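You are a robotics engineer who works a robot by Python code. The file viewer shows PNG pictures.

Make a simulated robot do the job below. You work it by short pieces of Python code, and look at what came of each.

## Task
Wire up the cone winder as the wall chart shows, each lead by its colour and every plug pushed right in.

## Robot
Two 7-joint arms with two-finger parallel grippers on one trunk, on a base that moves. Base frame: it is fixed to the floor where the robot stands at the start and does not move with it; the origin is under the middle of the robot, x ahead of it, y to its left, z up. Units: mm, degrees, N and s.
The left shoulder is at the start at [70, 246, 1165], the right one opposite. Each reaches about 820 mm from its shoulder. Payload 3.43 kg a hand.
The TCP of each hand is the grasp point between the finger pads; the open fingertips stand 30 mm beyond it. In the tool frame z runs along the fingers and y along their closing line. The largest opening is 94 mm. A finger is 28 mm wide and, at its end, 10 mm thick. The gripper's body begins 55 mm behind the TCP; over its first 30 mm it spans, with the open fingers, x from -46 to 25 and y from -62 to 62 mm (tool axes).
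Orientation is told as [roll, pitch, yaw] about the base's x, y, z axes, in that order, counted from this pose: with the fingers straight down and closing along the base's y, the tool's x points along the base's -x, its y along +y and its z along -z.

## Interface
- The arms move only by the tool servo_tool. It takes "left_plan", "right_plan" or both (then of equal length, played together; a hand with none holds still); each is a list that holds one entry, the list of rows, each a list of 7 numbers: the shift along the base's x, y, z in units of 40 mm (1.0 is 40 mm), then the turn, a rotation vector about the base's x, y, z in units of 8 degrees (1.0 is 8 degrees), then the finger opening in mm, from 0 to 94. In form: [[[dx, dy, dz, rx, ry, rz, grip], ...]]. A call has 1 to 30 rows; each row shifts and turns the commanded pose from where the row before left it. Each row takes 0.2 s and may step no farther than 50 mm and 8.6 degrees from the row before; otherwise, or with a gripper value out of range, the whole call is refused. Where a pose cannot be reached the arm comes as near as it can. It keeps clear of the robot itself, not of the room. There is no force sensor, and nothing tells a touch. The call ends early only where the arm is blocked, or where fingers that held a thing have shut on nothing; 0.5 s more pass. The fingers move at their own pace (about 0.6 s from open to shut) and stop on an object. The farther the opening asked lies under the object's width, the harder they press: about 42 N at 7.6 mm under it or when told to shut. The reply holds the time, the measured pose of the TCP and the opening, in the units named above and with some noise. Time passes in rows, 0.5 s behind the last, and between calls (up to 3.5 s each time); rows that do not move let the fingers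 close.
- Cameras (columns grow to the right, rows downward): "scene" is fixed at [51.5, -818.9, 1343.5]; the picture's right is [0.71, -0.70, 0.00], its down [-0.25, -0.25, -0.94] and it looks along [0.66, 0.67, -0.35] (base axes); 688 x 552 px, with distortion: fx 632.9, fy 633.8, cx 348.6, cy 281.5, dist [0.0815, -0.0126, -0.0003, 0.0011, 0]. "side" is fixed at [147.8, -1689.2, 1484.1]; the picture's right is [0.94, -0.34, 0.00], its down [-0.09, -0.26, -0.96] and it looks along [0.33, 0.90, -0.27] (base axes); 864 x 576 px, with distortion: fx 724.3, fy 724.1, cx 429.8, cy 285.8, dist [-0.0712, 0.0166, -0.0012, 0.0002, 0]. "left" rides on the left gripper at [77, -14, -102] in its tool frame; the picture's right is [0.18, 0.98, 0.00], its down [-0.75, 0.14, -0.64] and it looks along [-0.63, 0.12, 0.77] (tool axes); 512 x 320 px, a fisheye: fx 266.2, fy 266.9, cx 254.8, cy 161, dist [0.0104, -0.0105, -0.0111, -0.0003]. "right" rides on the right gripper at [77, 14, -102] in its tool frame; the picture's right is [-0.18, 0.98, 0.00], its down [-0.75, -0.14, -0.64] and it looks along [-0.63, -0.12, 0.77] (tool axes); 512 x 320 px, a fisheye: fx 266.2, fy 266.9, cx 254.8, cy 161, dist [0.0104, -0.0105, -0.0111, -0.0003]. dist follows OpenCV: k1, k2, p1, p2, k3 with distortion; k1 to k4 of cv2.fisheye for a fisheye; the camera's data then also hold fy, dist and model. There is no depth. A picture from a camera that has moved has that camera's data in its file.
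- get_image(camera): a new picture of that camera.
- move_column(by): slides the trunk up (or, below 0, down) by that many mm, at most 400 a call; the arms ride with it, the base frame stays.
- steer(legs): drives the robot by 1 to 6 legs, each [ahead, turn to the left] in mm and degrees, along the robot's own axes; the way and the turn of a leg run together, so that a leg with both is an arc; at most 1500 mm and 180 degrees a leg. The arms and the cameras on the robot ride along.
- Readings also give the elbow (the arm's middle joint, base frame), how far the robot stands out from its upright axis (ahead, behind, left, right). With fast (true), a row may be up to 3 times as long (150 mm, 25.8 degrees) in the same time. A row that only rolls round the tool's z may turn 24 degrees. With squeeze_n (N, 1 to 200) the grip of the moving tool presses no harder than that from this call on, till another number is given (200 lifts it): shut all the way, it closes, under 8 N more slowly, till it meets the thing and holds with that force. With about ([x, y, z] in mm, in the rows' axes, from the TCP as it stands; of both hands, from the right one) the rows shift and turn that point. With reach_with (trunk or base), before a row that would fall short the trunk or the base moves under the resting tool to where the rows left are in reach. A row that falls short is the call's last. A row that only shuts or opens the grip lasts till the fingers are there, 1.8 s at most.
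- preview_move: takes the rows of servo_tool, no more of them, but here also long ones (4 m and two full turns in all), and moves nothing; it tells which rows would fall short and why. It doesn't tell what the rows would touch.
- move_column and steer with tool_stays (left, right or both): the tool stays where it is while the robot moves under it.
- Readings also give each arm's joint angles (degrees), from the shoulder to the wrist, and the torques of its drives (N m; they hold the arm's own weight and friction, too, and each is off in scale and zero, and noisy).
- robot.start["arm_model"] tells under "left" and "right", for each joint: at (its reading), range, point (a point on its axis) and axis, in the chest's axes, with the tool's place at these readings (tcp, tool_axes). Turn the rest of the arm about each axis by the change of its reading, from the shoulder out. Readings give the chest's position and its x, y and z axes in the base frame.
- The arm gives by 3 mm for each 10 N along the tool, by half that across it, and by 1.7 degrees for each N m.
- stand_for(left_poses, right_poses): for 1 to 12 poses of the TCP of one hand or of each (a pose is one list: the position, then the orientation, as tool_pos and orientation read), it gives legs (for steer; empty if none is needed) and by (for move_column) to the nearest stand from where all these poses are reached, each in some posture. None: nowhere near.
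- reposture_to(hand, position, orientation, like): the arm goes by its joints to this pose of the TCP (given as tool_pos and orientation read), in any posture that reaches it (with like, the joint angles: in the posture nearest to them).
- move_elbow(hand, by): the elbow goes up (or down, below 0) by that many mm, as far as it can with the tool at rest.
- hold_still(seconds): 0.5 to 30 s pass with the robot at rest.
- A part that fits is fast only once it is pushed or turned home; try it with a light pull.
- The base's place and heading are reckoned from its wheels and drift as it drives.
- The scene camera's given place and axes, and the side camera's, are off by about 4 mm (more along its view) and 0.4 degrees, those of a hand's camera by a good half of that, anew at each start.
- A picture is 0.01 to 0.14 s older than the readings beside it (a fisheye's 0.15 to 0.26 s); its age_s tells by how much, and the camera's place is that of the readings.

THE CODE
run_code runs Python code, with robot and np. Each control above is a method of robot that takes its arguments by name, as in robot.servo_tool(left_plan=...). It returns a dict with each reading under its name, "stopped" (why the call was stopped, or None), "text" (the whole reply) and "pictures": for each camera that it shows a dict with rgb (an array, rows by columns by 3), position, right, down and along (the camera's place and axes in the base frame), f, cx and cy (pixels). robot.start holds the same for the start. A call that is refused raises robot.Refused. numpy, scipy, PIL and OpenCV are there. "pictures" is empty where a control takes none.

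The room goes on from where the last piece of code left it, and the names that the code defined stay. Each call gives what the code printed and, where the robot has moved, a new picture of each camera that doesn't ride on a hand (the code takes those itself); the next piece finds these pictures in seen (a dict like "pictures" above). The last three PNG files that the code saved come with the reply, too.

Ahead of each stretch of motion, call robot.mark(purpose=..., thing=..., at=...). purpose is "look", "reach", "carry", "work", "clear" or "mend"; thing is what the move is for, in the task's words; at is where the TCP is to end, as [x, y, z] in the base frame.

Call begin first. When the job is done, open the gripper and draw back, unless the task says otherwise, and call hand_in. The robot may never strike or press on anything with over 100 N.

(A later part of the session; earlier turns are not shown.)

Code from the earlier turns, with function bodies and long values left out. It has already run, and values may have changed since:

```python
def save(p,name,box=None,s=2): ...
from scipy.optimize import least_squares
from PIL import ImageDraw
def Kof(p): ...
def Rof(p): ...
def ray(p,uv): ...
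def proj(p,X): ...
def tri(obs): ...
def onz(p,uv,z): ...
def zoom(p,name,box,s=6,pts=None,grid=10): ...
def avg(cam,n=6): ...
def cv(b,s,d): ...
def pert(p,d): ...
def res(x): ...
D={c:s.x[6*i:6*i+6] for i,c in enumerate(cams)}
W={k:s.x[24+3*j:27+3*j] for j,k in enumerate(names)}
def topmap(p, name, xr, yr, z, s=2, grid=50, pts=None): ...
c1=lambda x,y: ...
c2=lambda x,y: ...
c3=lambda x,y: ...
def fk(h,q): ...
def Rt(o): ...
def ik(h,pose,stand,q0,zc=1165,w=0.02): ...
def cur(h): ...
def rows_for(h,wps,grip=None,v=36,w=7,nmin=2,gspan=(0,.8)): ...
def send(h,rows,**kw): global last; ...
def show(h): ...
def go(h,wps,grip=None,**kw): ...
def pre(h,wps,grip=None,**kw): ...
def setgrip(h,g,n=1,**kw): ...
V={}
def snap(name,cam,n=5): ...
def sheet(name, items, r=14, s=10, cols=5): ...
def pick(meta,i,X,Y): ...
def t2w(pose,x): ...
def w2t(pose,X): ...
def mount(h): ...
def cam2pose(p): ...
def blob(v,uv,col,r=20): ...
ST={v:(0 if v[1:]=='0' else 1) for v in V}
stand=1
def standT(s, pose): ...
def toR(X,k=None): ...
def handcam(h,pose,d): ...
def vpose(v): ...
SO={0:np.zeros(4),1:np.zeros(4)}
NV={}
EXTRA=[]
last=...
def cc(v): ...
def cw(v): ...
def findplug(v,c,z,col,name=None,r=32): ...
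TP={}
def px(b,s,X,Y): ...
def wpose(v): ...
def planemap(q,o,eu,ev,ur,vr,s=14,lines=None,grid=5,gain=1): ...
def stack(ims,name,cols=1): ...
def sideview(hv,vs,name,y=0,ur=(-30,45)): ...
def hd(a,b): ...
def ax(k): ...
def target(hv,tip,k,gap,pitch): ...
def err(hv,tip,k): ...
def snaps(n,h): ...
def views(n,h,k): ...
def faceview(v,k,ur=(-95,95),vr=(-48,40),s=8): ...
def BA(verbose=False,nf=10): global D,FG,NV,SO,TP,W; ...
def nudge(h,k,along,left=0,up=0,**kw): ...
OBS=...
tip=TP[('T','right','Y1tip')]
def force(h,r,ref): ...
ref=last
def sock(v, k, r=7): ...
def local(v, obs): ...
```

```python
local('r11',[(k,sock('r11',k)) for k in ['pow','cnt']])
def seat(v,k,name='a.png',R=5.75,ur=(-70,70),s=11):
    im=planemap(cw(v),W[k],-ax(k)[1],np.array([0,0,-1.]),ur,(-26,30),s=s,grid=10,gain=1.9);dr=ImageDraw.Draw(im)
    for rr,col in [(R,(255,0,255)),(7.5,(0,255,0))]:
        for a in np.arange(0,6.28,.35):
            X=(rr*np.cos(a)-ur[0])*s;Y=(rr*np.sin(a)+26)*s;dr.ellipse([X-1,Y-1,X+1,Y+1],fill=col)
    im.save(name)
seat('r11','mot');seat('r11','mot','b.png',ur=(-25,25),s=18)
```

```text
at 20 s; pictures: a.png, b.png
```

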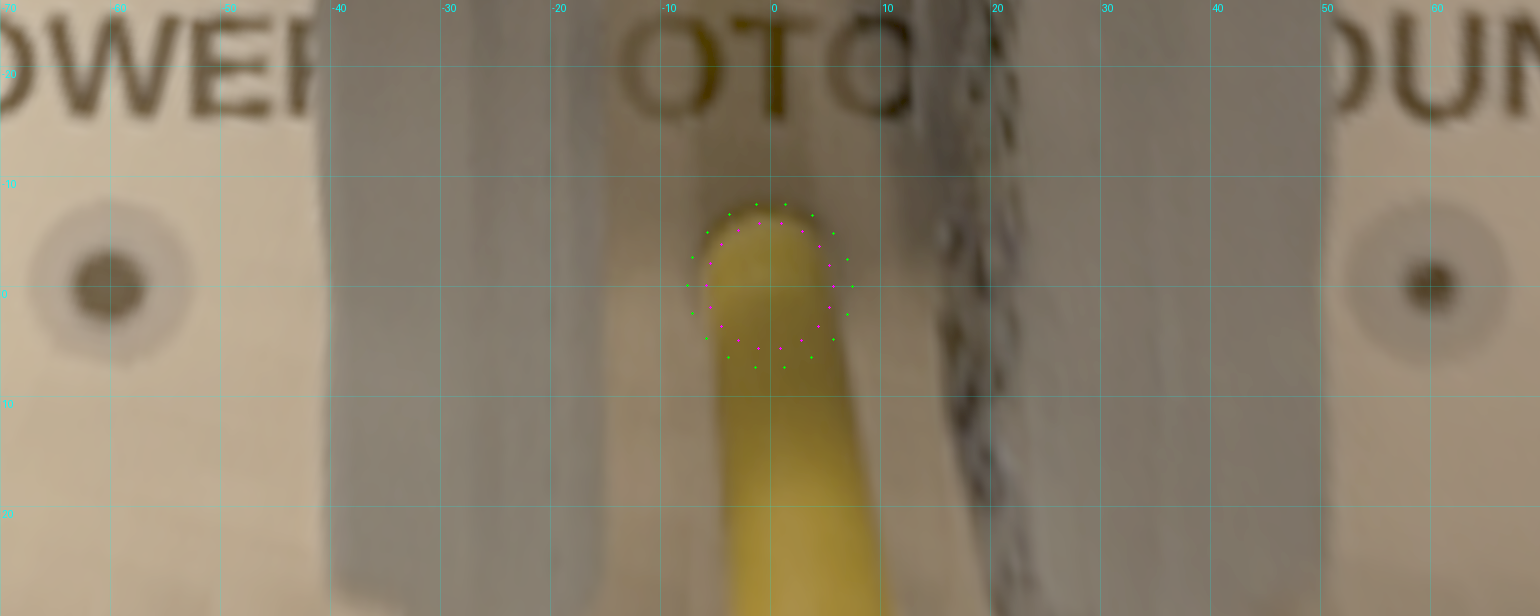

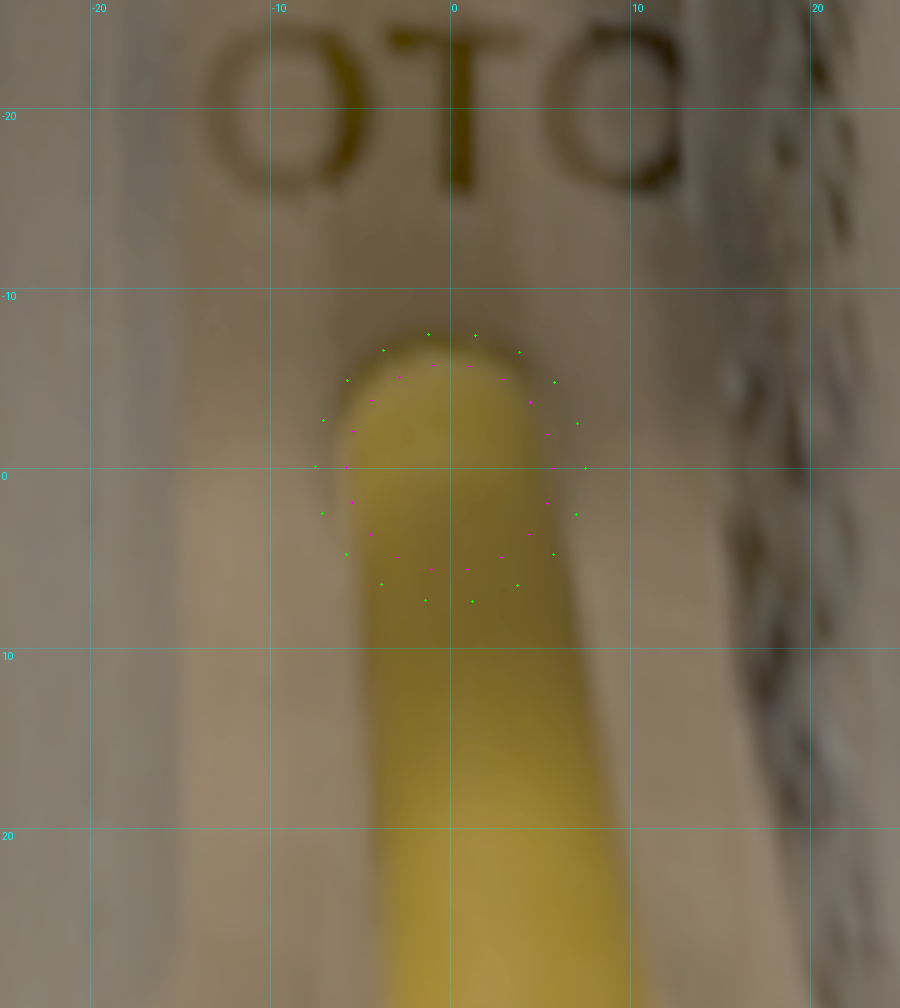

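```python
q=pert(mount('right'),D['right'])
for uv in [(96,218),(417,180.5)]:
    o,d=ray(q,uv);print(o+d*(25-o[0])/d[0])
print(W['wFR'],W['wBR'])
w1=[[530,-398,945,0,-2,-9],[515,-330,975,0,-2,-25],[590,-180,985,0,-2,-62],[652,-112,945,0,-2,-80]]
pre('right',w1+[[658,-105,881,0,-2,-84]],34)
robot.mark(purpose='reach',thing='yellow lead, second plug',at=[658,-105,881])
go('right',w1,34)
snaps(12,'right');zoom(V['r12'],'a.png',(0,0,512,320),3,grid=20)
findplug('r12',(660,-112),855.5,'Y','b.png')
```

```text
[ 25.   -45.5  -57.08]
[ 25.    46.56 -57.45]
[678.88 -64.65 934.07] [793.62 -50.68 935.6 ]
16 every row is in reach
right t 23.1 cmd [ 652. -112.  945.    0.   -2.  -80.] is [ 653.8 -112.7  945.1   -0.3   -2.   -79.9] open 33.5 
  q [114.3, 53.9, 55.7, 104.7, -54.3, -89.2, 166.8] tau [12.97, -2.54, 8.07, -1.35, -0.07, 0.09, -0.08] elbow [466.7, -370.0, 1228.3] chest [104.9, 13.4, 1163.7]
plug [ 661.6  -113.23] heading -76.78188810683334 len 29.05048429344986 wid 11.85300482113149
at 23 s; pictures: scene, side, a.png, b.png
```

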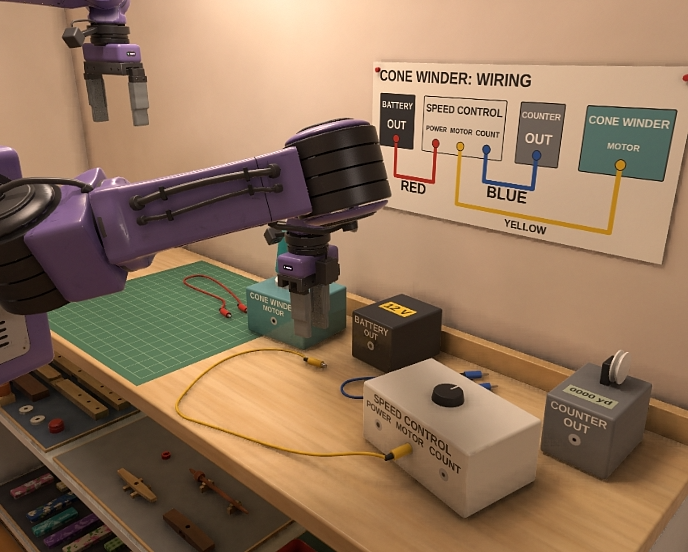

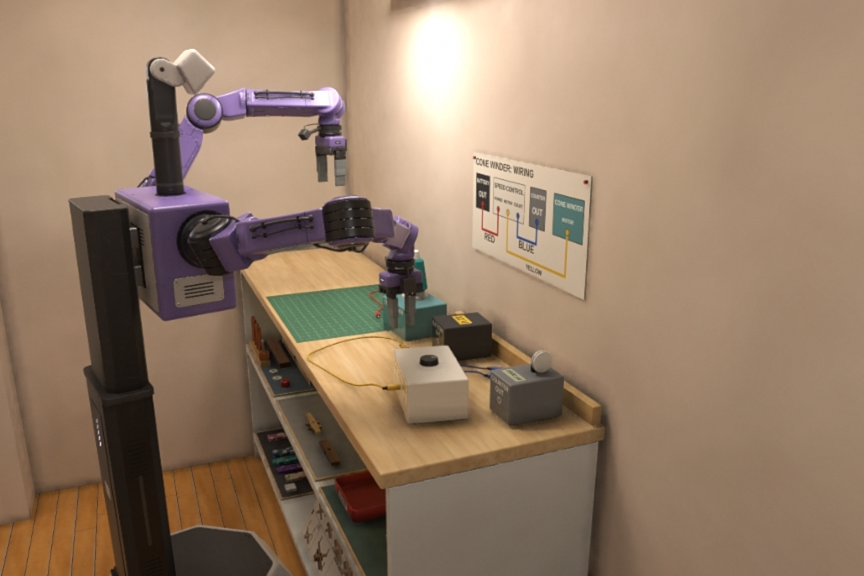

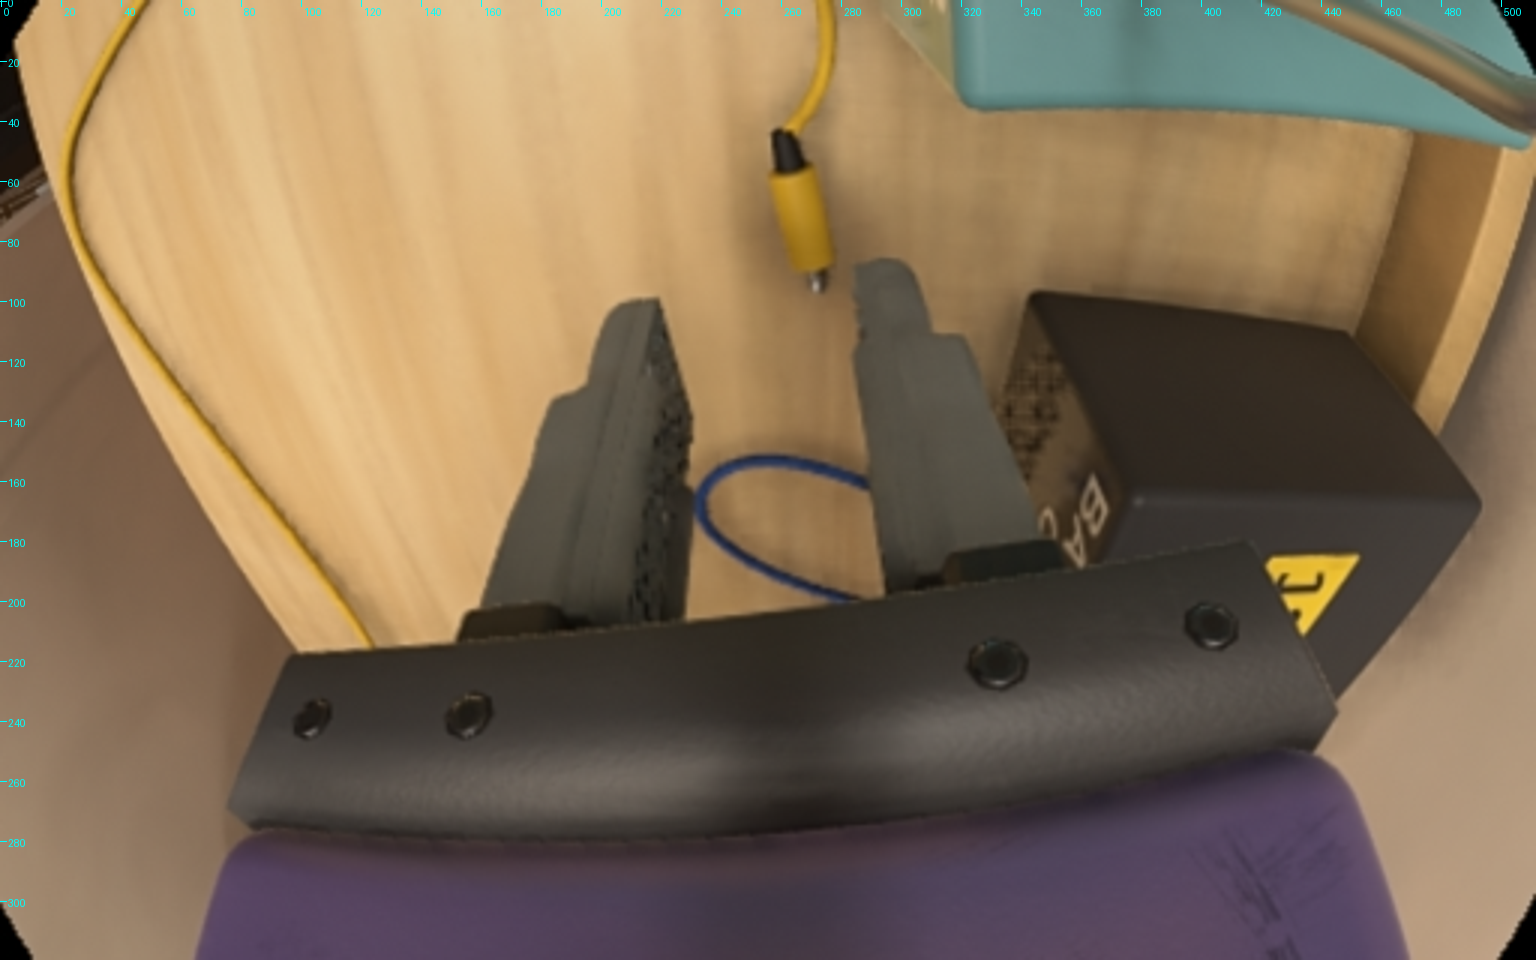

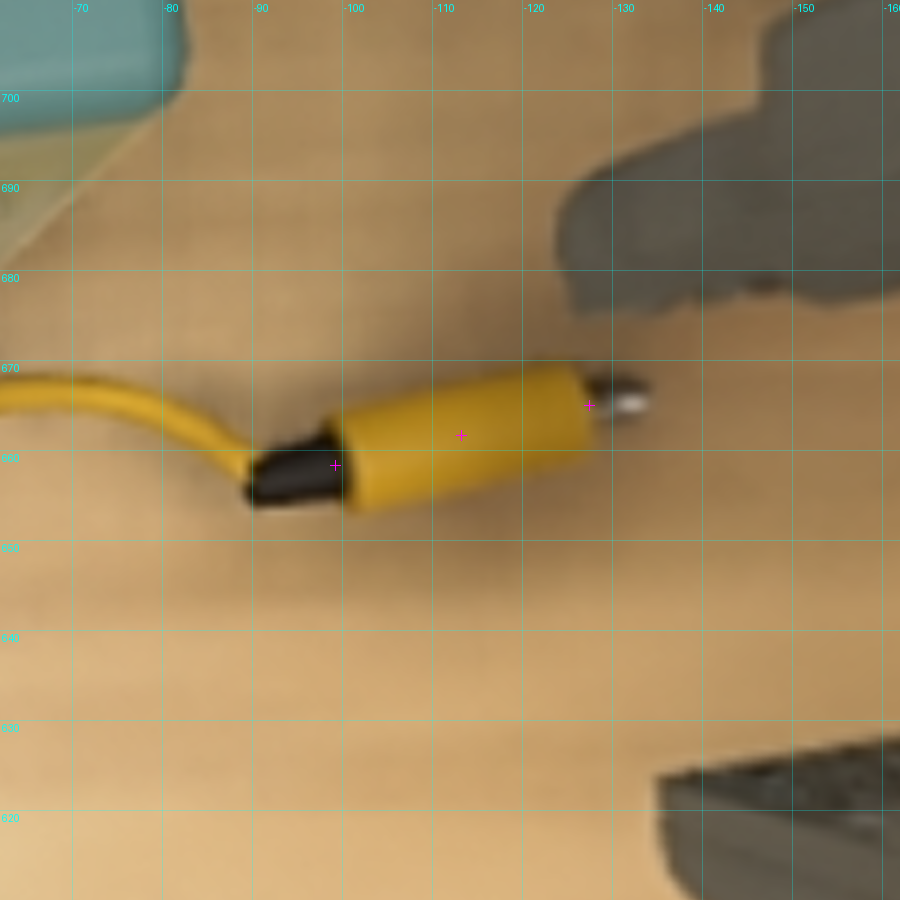

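```python
def grasp_pose(mu,a,z=880.5,back=5.8,pitch=-2):
    d=np.array([np.cos(np.radians(a)),np.sin(np.radians(a))]);return np.r_[mu-back*d,z,0,pitch,a]
mu,a=findplug('r12',(660,-112),855.3,'Y')
g=grasp_pose(mu,a);print(g)
robot.mark(purpose='reach',thing='yellow lead, second plug',at=g[:3].tolist())
go('right',[g+[-1,-.6,22,0,0,0],g],v=22)
snap('r13','right');snap('s13','scene')
setgrip('right',0)
snaps(14,'right')
zoom(V['r13'],'c.png',(180,50,340,180),7);zoom(V['r14'],'a.png',(180,50,340,180),7)
zoom(V['s14'],'b.png',(270,320,360,390),12)
```

```text
plug [ 661.61 -113.3 ] heading -76.85356479092779 len 29.214871082118375 wid 11.853694125493348
[ 660.29 -107.65  880.5     0.     -2.    -76.85]
right t 24.6 cmd [ 660.29 -107.65  880.5     0.     -2.    -76.85] is [ 661.5 -108.3  881.6    0.1   -1.8  -76.7] open 33.5 
  q [105.8, 51.0, 55.0, 100.6, -62.5, -79.8, 160.5] tau [14.03, -0.93, 7.85, -0.78, -0.09, 0.08, -0.02] elbow [482.3, -354.0, 1203.5] chest [105.0, 13.6, 1164.0]
right t 25.2 cmd [ 660.29 -107.65  880.5     0.     -2.    -76.85] is [ 661.6 -108.5  881.3    0.1   -1.8  -76.7] open 10.4 
  q [105.7, 51.0, 55.0, 100.5, -62.5, -79.8, 160.4] tau [13.97, -1.63, 7.94, -0.92, 0.0, 0.01, -0.03] elbow [482.3, -354.0, 1203.5] chest [105.0, 13.6, 1163.9]
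at 25 s; pictures: scene, side, c.png, a.png, b.png
```

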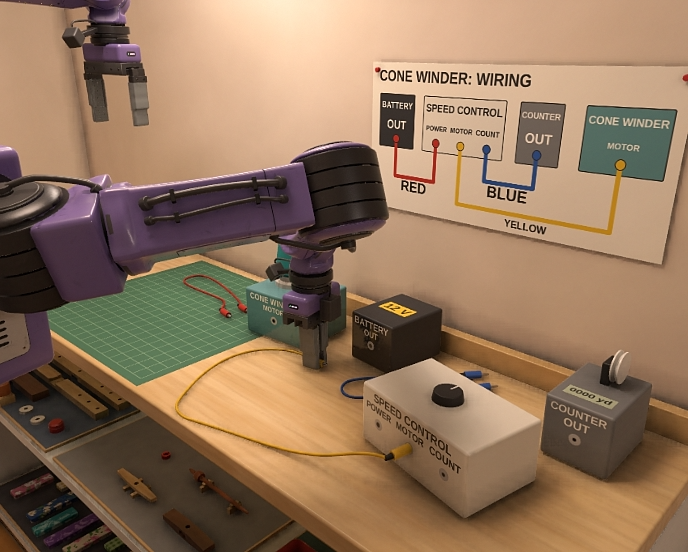

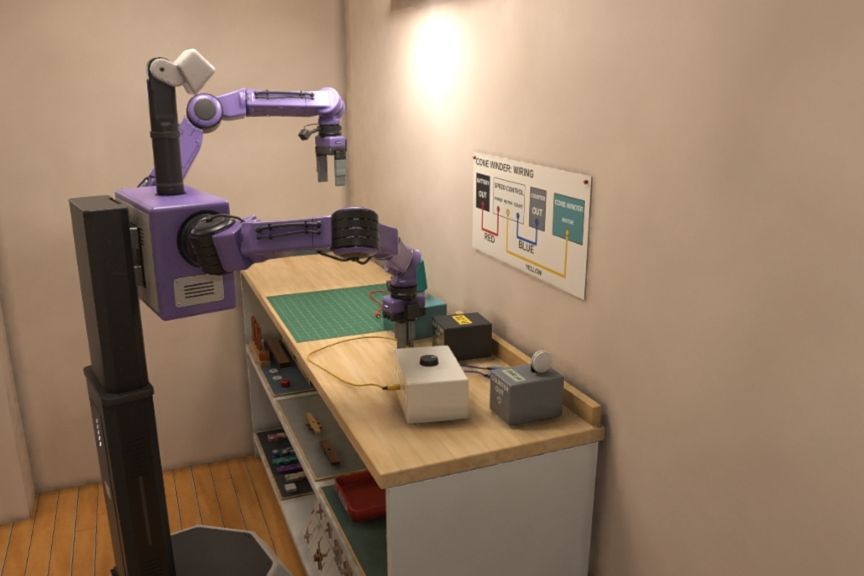

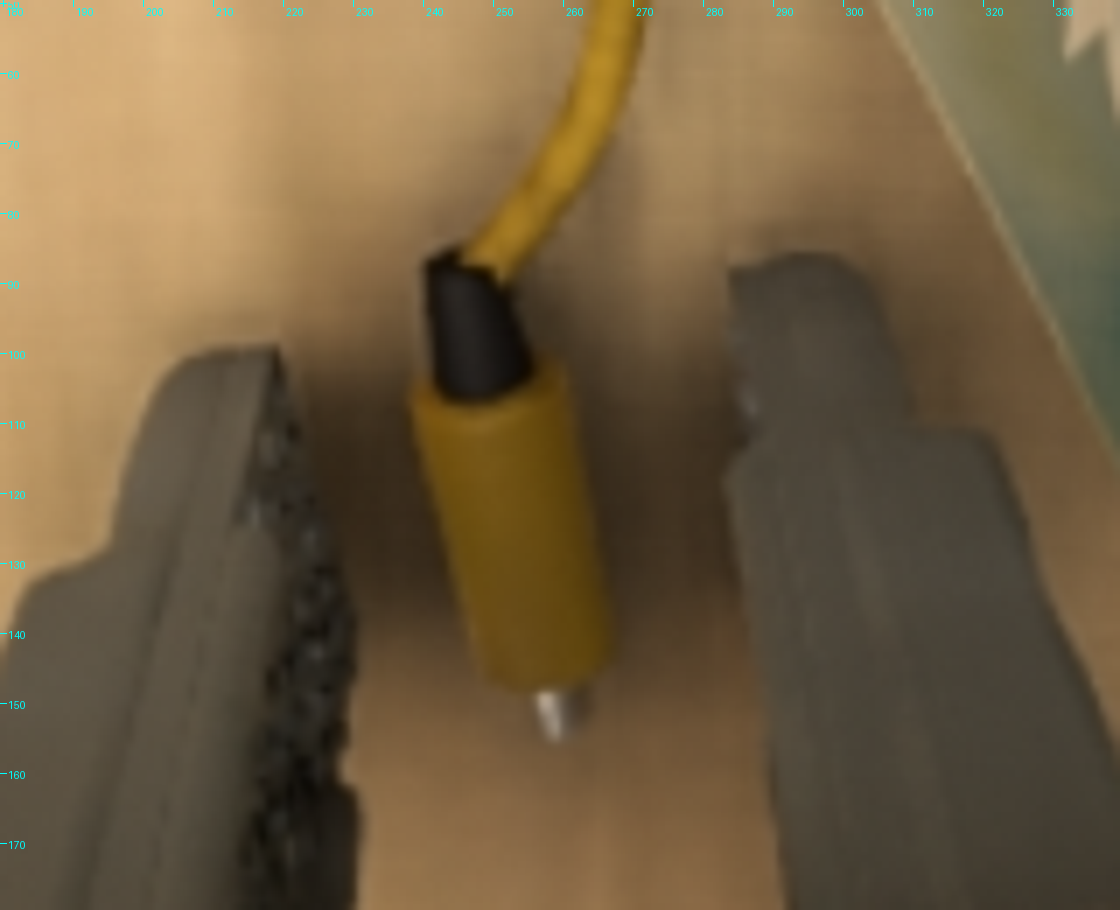

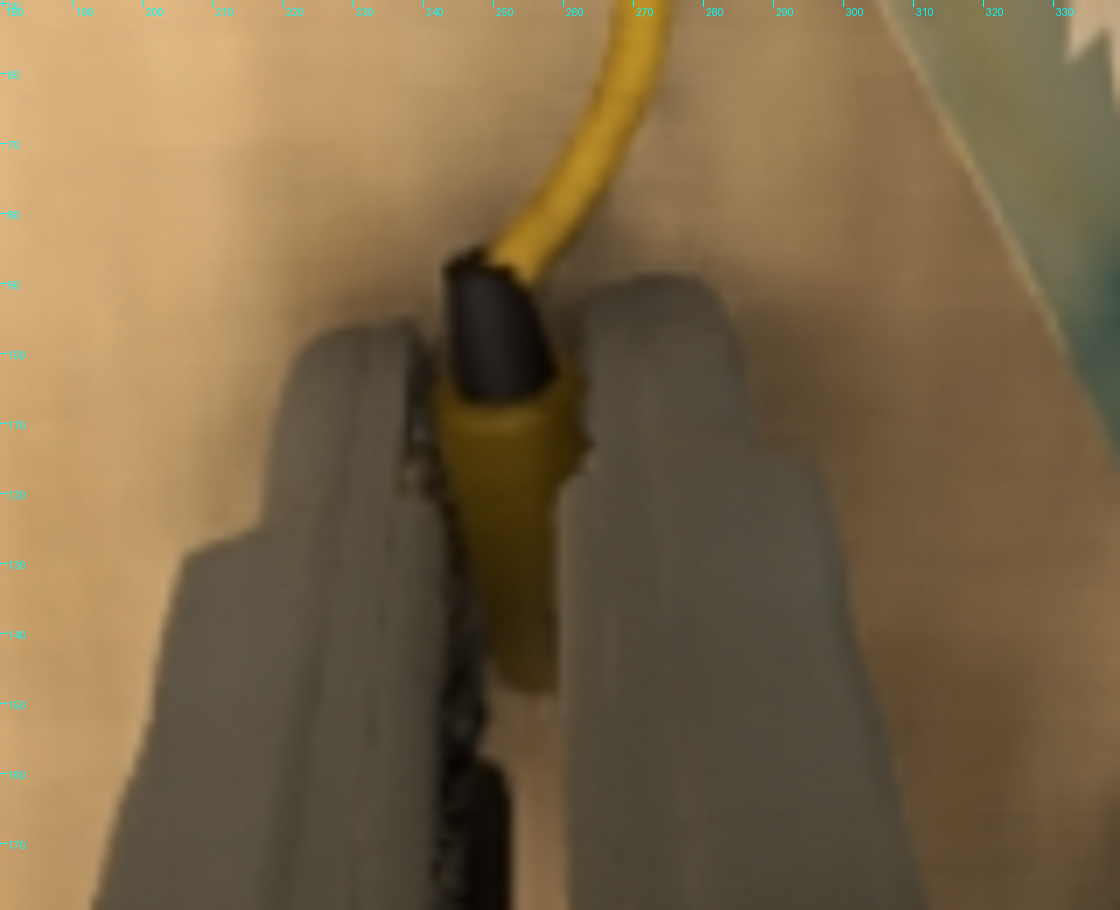

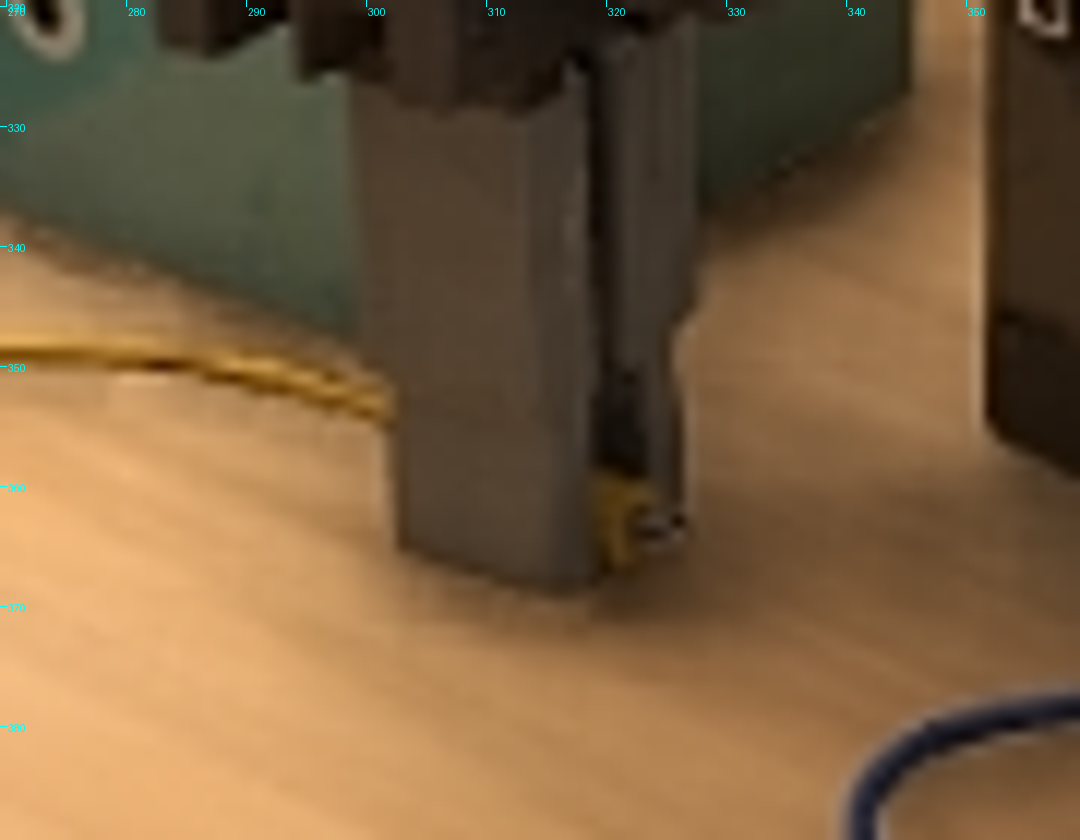

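```python
robot.mark(purpose='carry',thing='yellow plug to the cone winder MOTOR socket',at=[636,2,914])
go('right',[[648,-104,908,0,-2,-72],[618,-62,922,0,-2,-48],[620,-24,919,0,-2,-24]],v=25)
snaps(15,'right');views(15,'right','win');sideview('r15',['s15','d15'],'c.png')
```

```text
right t 27.8 cmd [620. -24. 919.   0.  -2. -24.] is [620.3 -23.9 918.5  -0.2  -2.  -24. ] open 10.4 
  q [105.1, 43.1, 63.1, 105.7, -60.7, -85.5, 123.8] tau [14.0, -0.77, 8.21, -1.22, 0.02, 0.06, -0.04] elbow [501.2, -317.7, 1212.8] chest [103.2, 13.4, 1164.6]
s (217, 288, 297, 352) 10
d (357, 299, 407, 339) 16
at 28 s; pictures: scene, side, a.png, b.png, c.png
```

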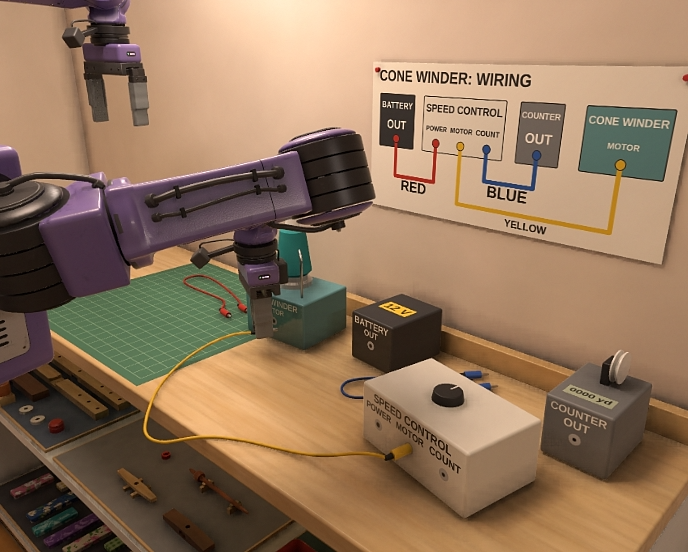

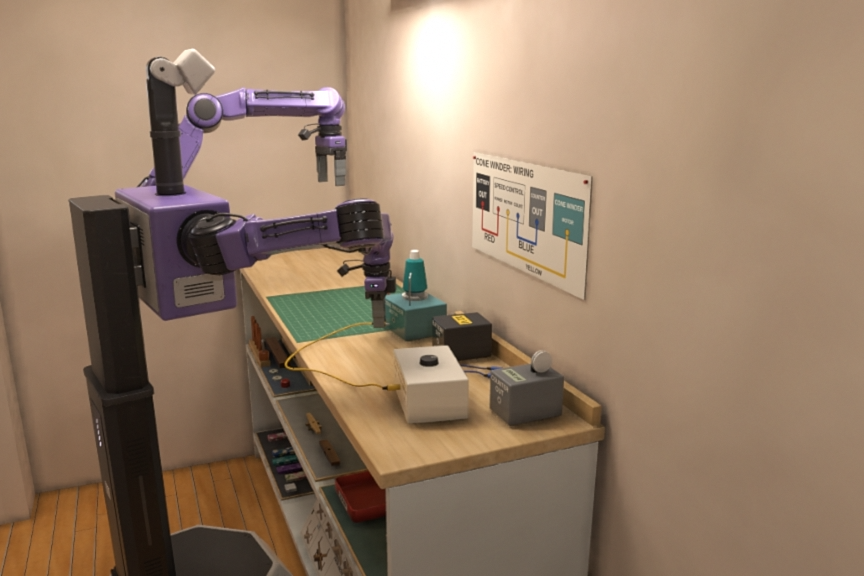

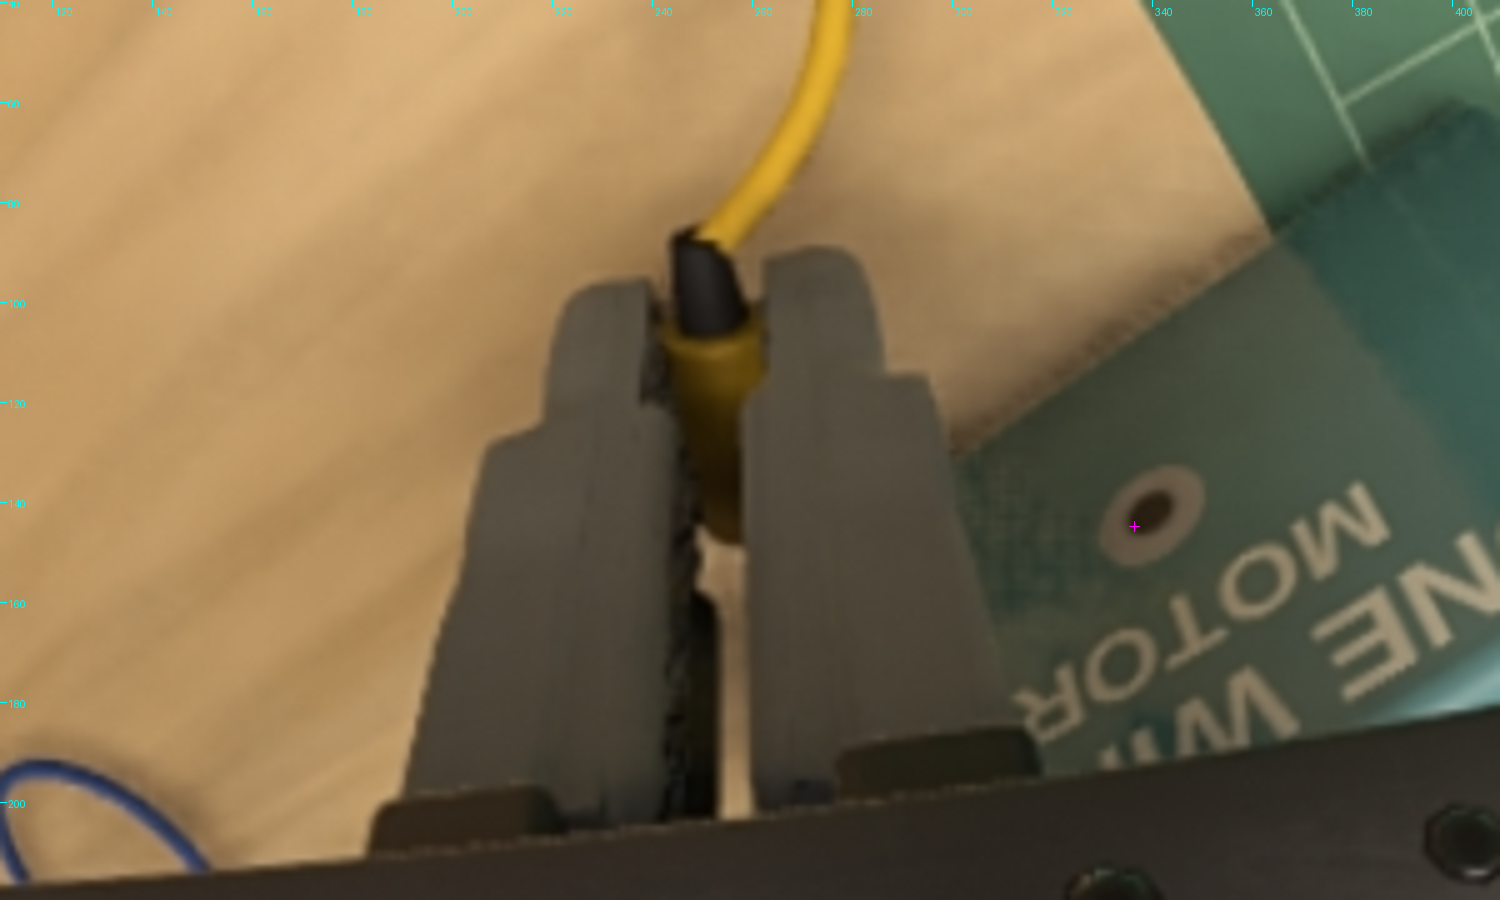

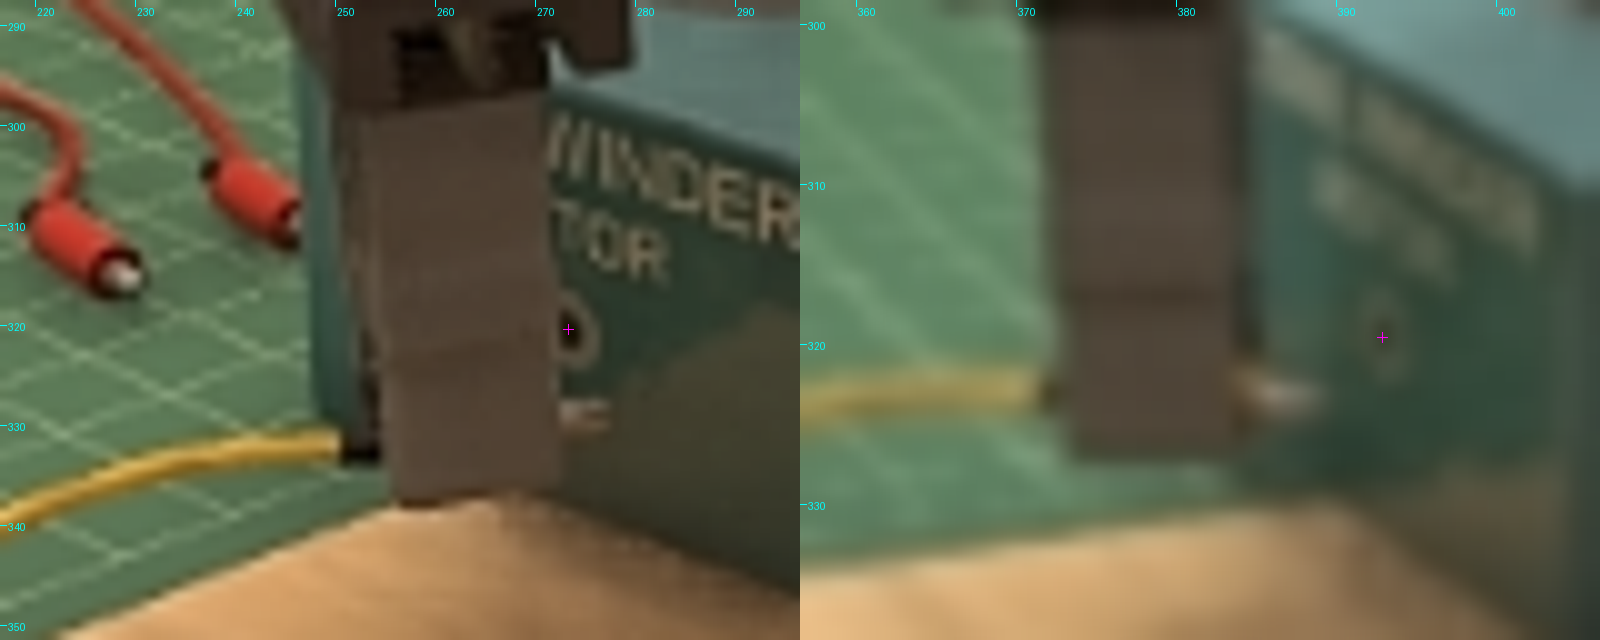

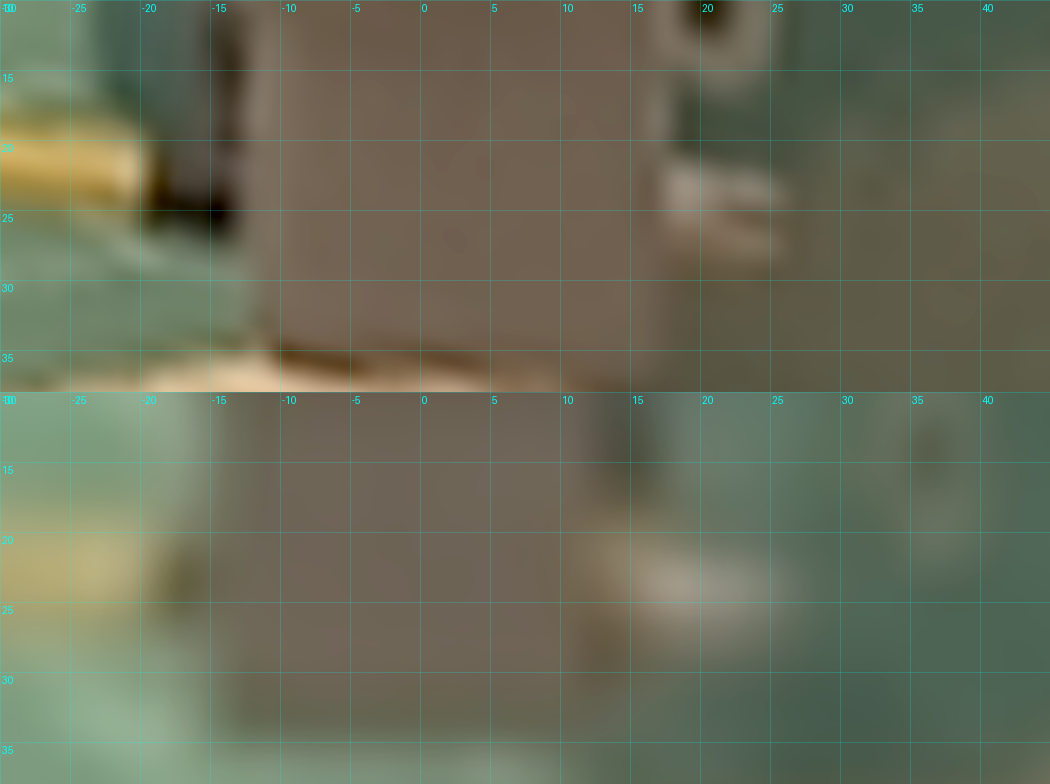

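```python
qm=pert(mount('right'),D['right']);u1=proj(qm,TP[('T','right','Y1tip')]);print(u1)
bs=(217,288);bd=(357,299)
OBS+=[('r15','win',px((110,40),5,1151.5,513),.3),
('r15',('T','right','Y2tail'),(248.3,87.9),1),('r15',('T','right','Y2tip'),tuple(u1+[-.7,-4.4]),.8),
('s15',('T','right','Y2tail'),px(bs,10,341,445),.5),('s15',('T','right','Y2tip'),px(bs,10,607,414),.25),('d15',('T','right','Y2tip'),px(bd,16,522,400),.35),
('s15',('F','right',1,-1,0),px(bs,10,384,497),.7),('d15',('F','right',-1,-1,0),px(bd,16,440,452),.8),
('s14',('T','right','Y2tip'),px((270,320),12,670,528),.6),
('r14',('F','right',1,1,0),px((180,50),7,575,286),1),('r12','bFL',(1135/3-.5,500/3-.5),2),('r12','bBL',(1483/3-.5,505/3-.5),2)]
EXTRA.append(lambda w:(np.linalg.norm(w[('T','right','Y1tip')]-w[('T','right','Y1tail')])-np.linalg.norm(w[('T','right','Y2tip')]-w[('T','right','Y2tail')]))/.2)
BA(True);tip=TP[('T','right','Y2tip')];print(NV['r15']);err('r15',tip,'win');err('r7',TP[('T','right','Y1tip')],'mot')
stack([faceview('r15','win',(-75,75)),faceview('s0','win',(-75,75))],'a.png')
```

```text
[263.46 158.57]
  big ('r15', 'win') [ 0.91 -0.26]
  big ('s0', 'Y1') [ 1.4  -0.03]
  big ('s5', ('F', 'right', 1, -1, 0)) [-0.1  -1.78]
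cost 72.89236509236767 251
{'scene': array([-2.44,  0.68, -0.47,  0.  ,  0.16,  0.32]), 'side': array([ 1.33,  1.83, -1.39,  0.04, -0.09, -0.12]), 'left': array([ 1.58,  1.05, -2.35,  0.06, -0.14,  0.13]), 'right': array([-0.71,  1.03,  3.52,  0.22, -0.17,  0.13])} {0: array([0., 0., 0., 0.]), 1: array([-2.05, -3.08,  0.06, -0.24])} [-0.39  0.89 -0.  ] {('T', 'right', 'Y1tail'): array([16.94, -0.12, 23.29]), ('T', 'right', 'Y1tip'): array([-27.72,  -0.1 ,  24.09]), ('T', 'right', 'Y2tail'): array([19.77,  0.02, 22.71]), ('T', 'right', 'Y2tip'): array([-24.47,  -0.03,  24.63])}
bat [ 719.5  -183.51  889.76] [ 721.26 -180.13  889.69]
pow [ 561.55 -346.88  889.78] [ 563.99 -344.16  889.72]
mot [ 552.2  -406.23  889.78] [ 554.89 -403.55  889.72]
cnt [ 542.85 -465.58  889.79] [ 545.79 -462.93  889.72]
ctr [ 714.34 -533.07  889.77] [ 717.56 -529.71  889.71]
B1 [ 812.48 -319.03  856.61] [ 814.8  -315.26  856.55]
win [667.92   3.24 889.25] [668.9    6.4  889.19]
Y1 [ 622.49 -128.67  855.54] [ 624.02 -125.7   855.47]
Y2 [ 658.91 -116.36  856.46] [ 660.39 -113.23  856.39]
R1 [668.84 157.88 857.55] [669.18 161.04 857.49]
R2 [707.06 152.59 857.77] [707.41 155.92 857.7 ]
cone [ 735.38   26.36 1062.09] [ 736.26   29.8  1062.02]
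wire [698.52 -39.09 936.71] [699.67 -35.8  936.65]
[-0.05 -2.35  0.4  -0.05 -0.04 -0.22]
tip - socket (along, left, up) [-29.42 -39.46   5.99] ori [ -0.26  -2.11 -24.57]
tip - socket (along, left, up) [-2.17 -0.27 -0.18] ori [-0.47 -1.86 -9.01]
at 28 s; pictures: a.png
```

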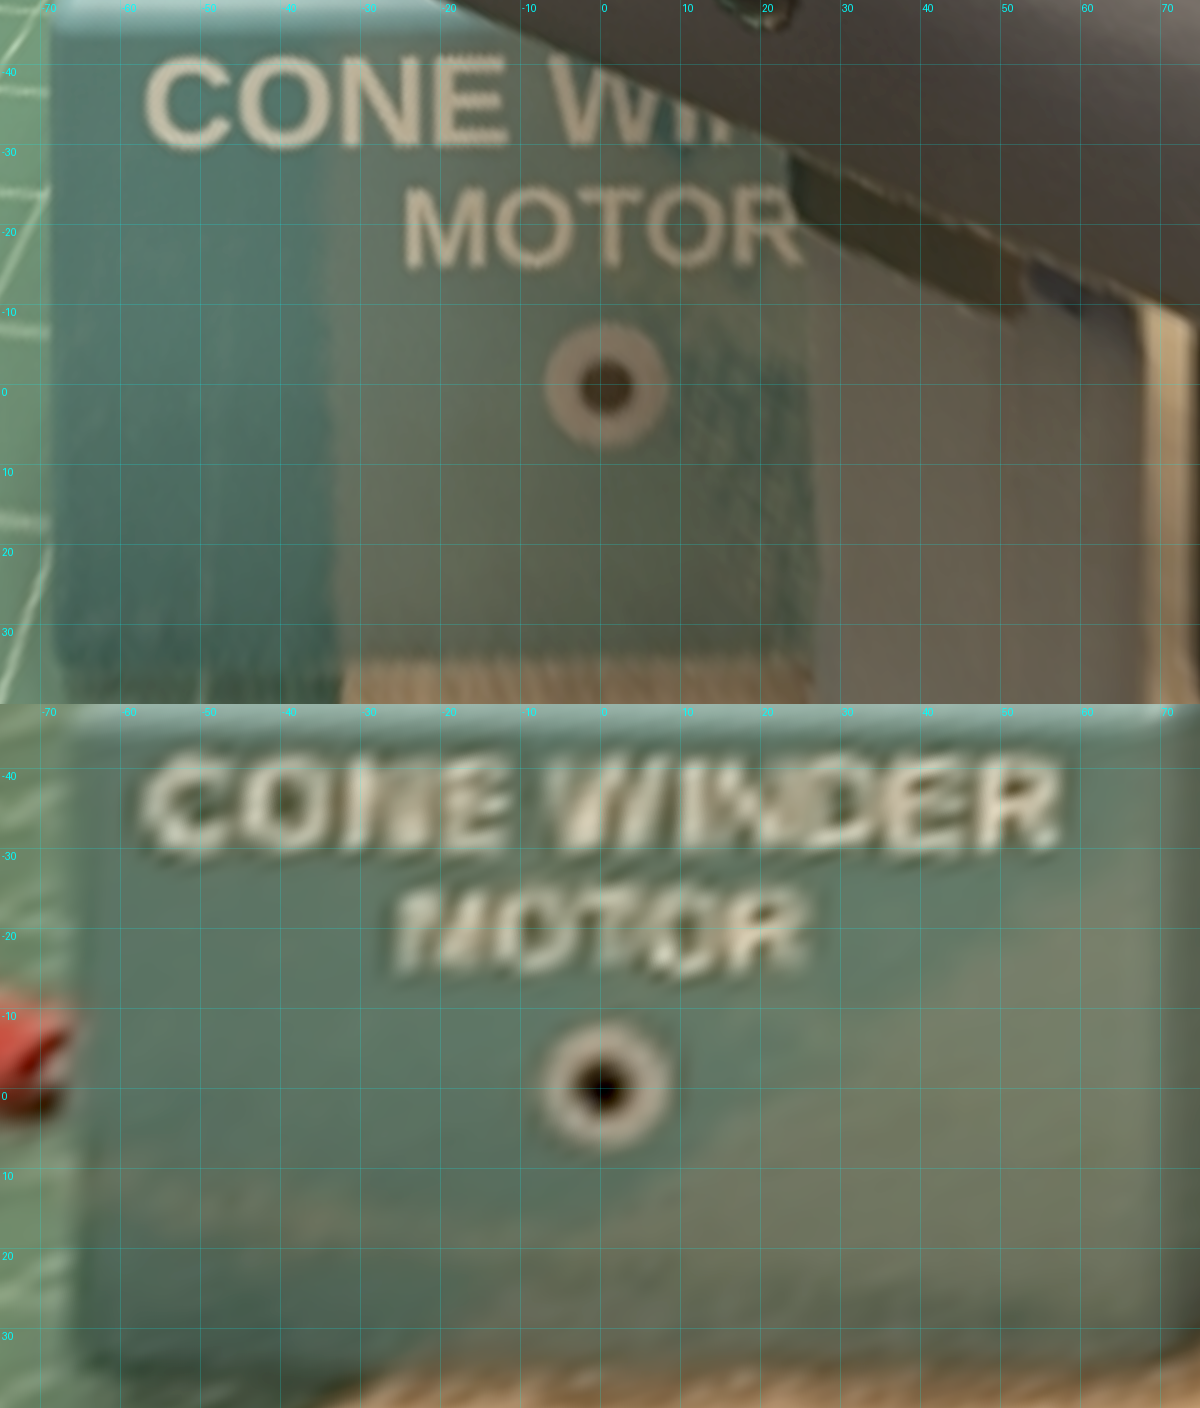

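```python
t=target('r15',tip,'win',3.5,-2.6);t[:3]-=ax('win')[1]*.5;print(t)
mid=t.copy();mid[:3]+=-ax('win')[0]*9-ax('win')[1]*3+[0,0,1];mid[5]-=5
go('right',[mid,t],v=10,w=6)
snaps(16,'right');views(16,'right','win')
stack([faceview('r16','win',(-85,85)),faceview('r15','win',(-85,85))],'c.png')
```

```text
[638.27   4.02 912.79   0.26  -2.49   8.07]
right t 29.9 cmd [638.27   4.02 912.79   0.26  -2.49   8.07] is [640.3   3.4 913.    0.2  -2.5   8.1] open 10.4 
  q [99.0, 39.2, 69.2, 99.3, -62.5, -86.6, 91.3] tau [14.7, -0.5, 8.18, -0.58, -0.05, 0.11, -0.04] elbow [513.6, -295.8, 1189.3] chest [103.1, 13.4, 1164.5]
s (217, 288, 297, 352) 10
d (357, 299, 407, 339) 16
at 30 s; pictures: scene, side, a.png, b.png, c.png
```

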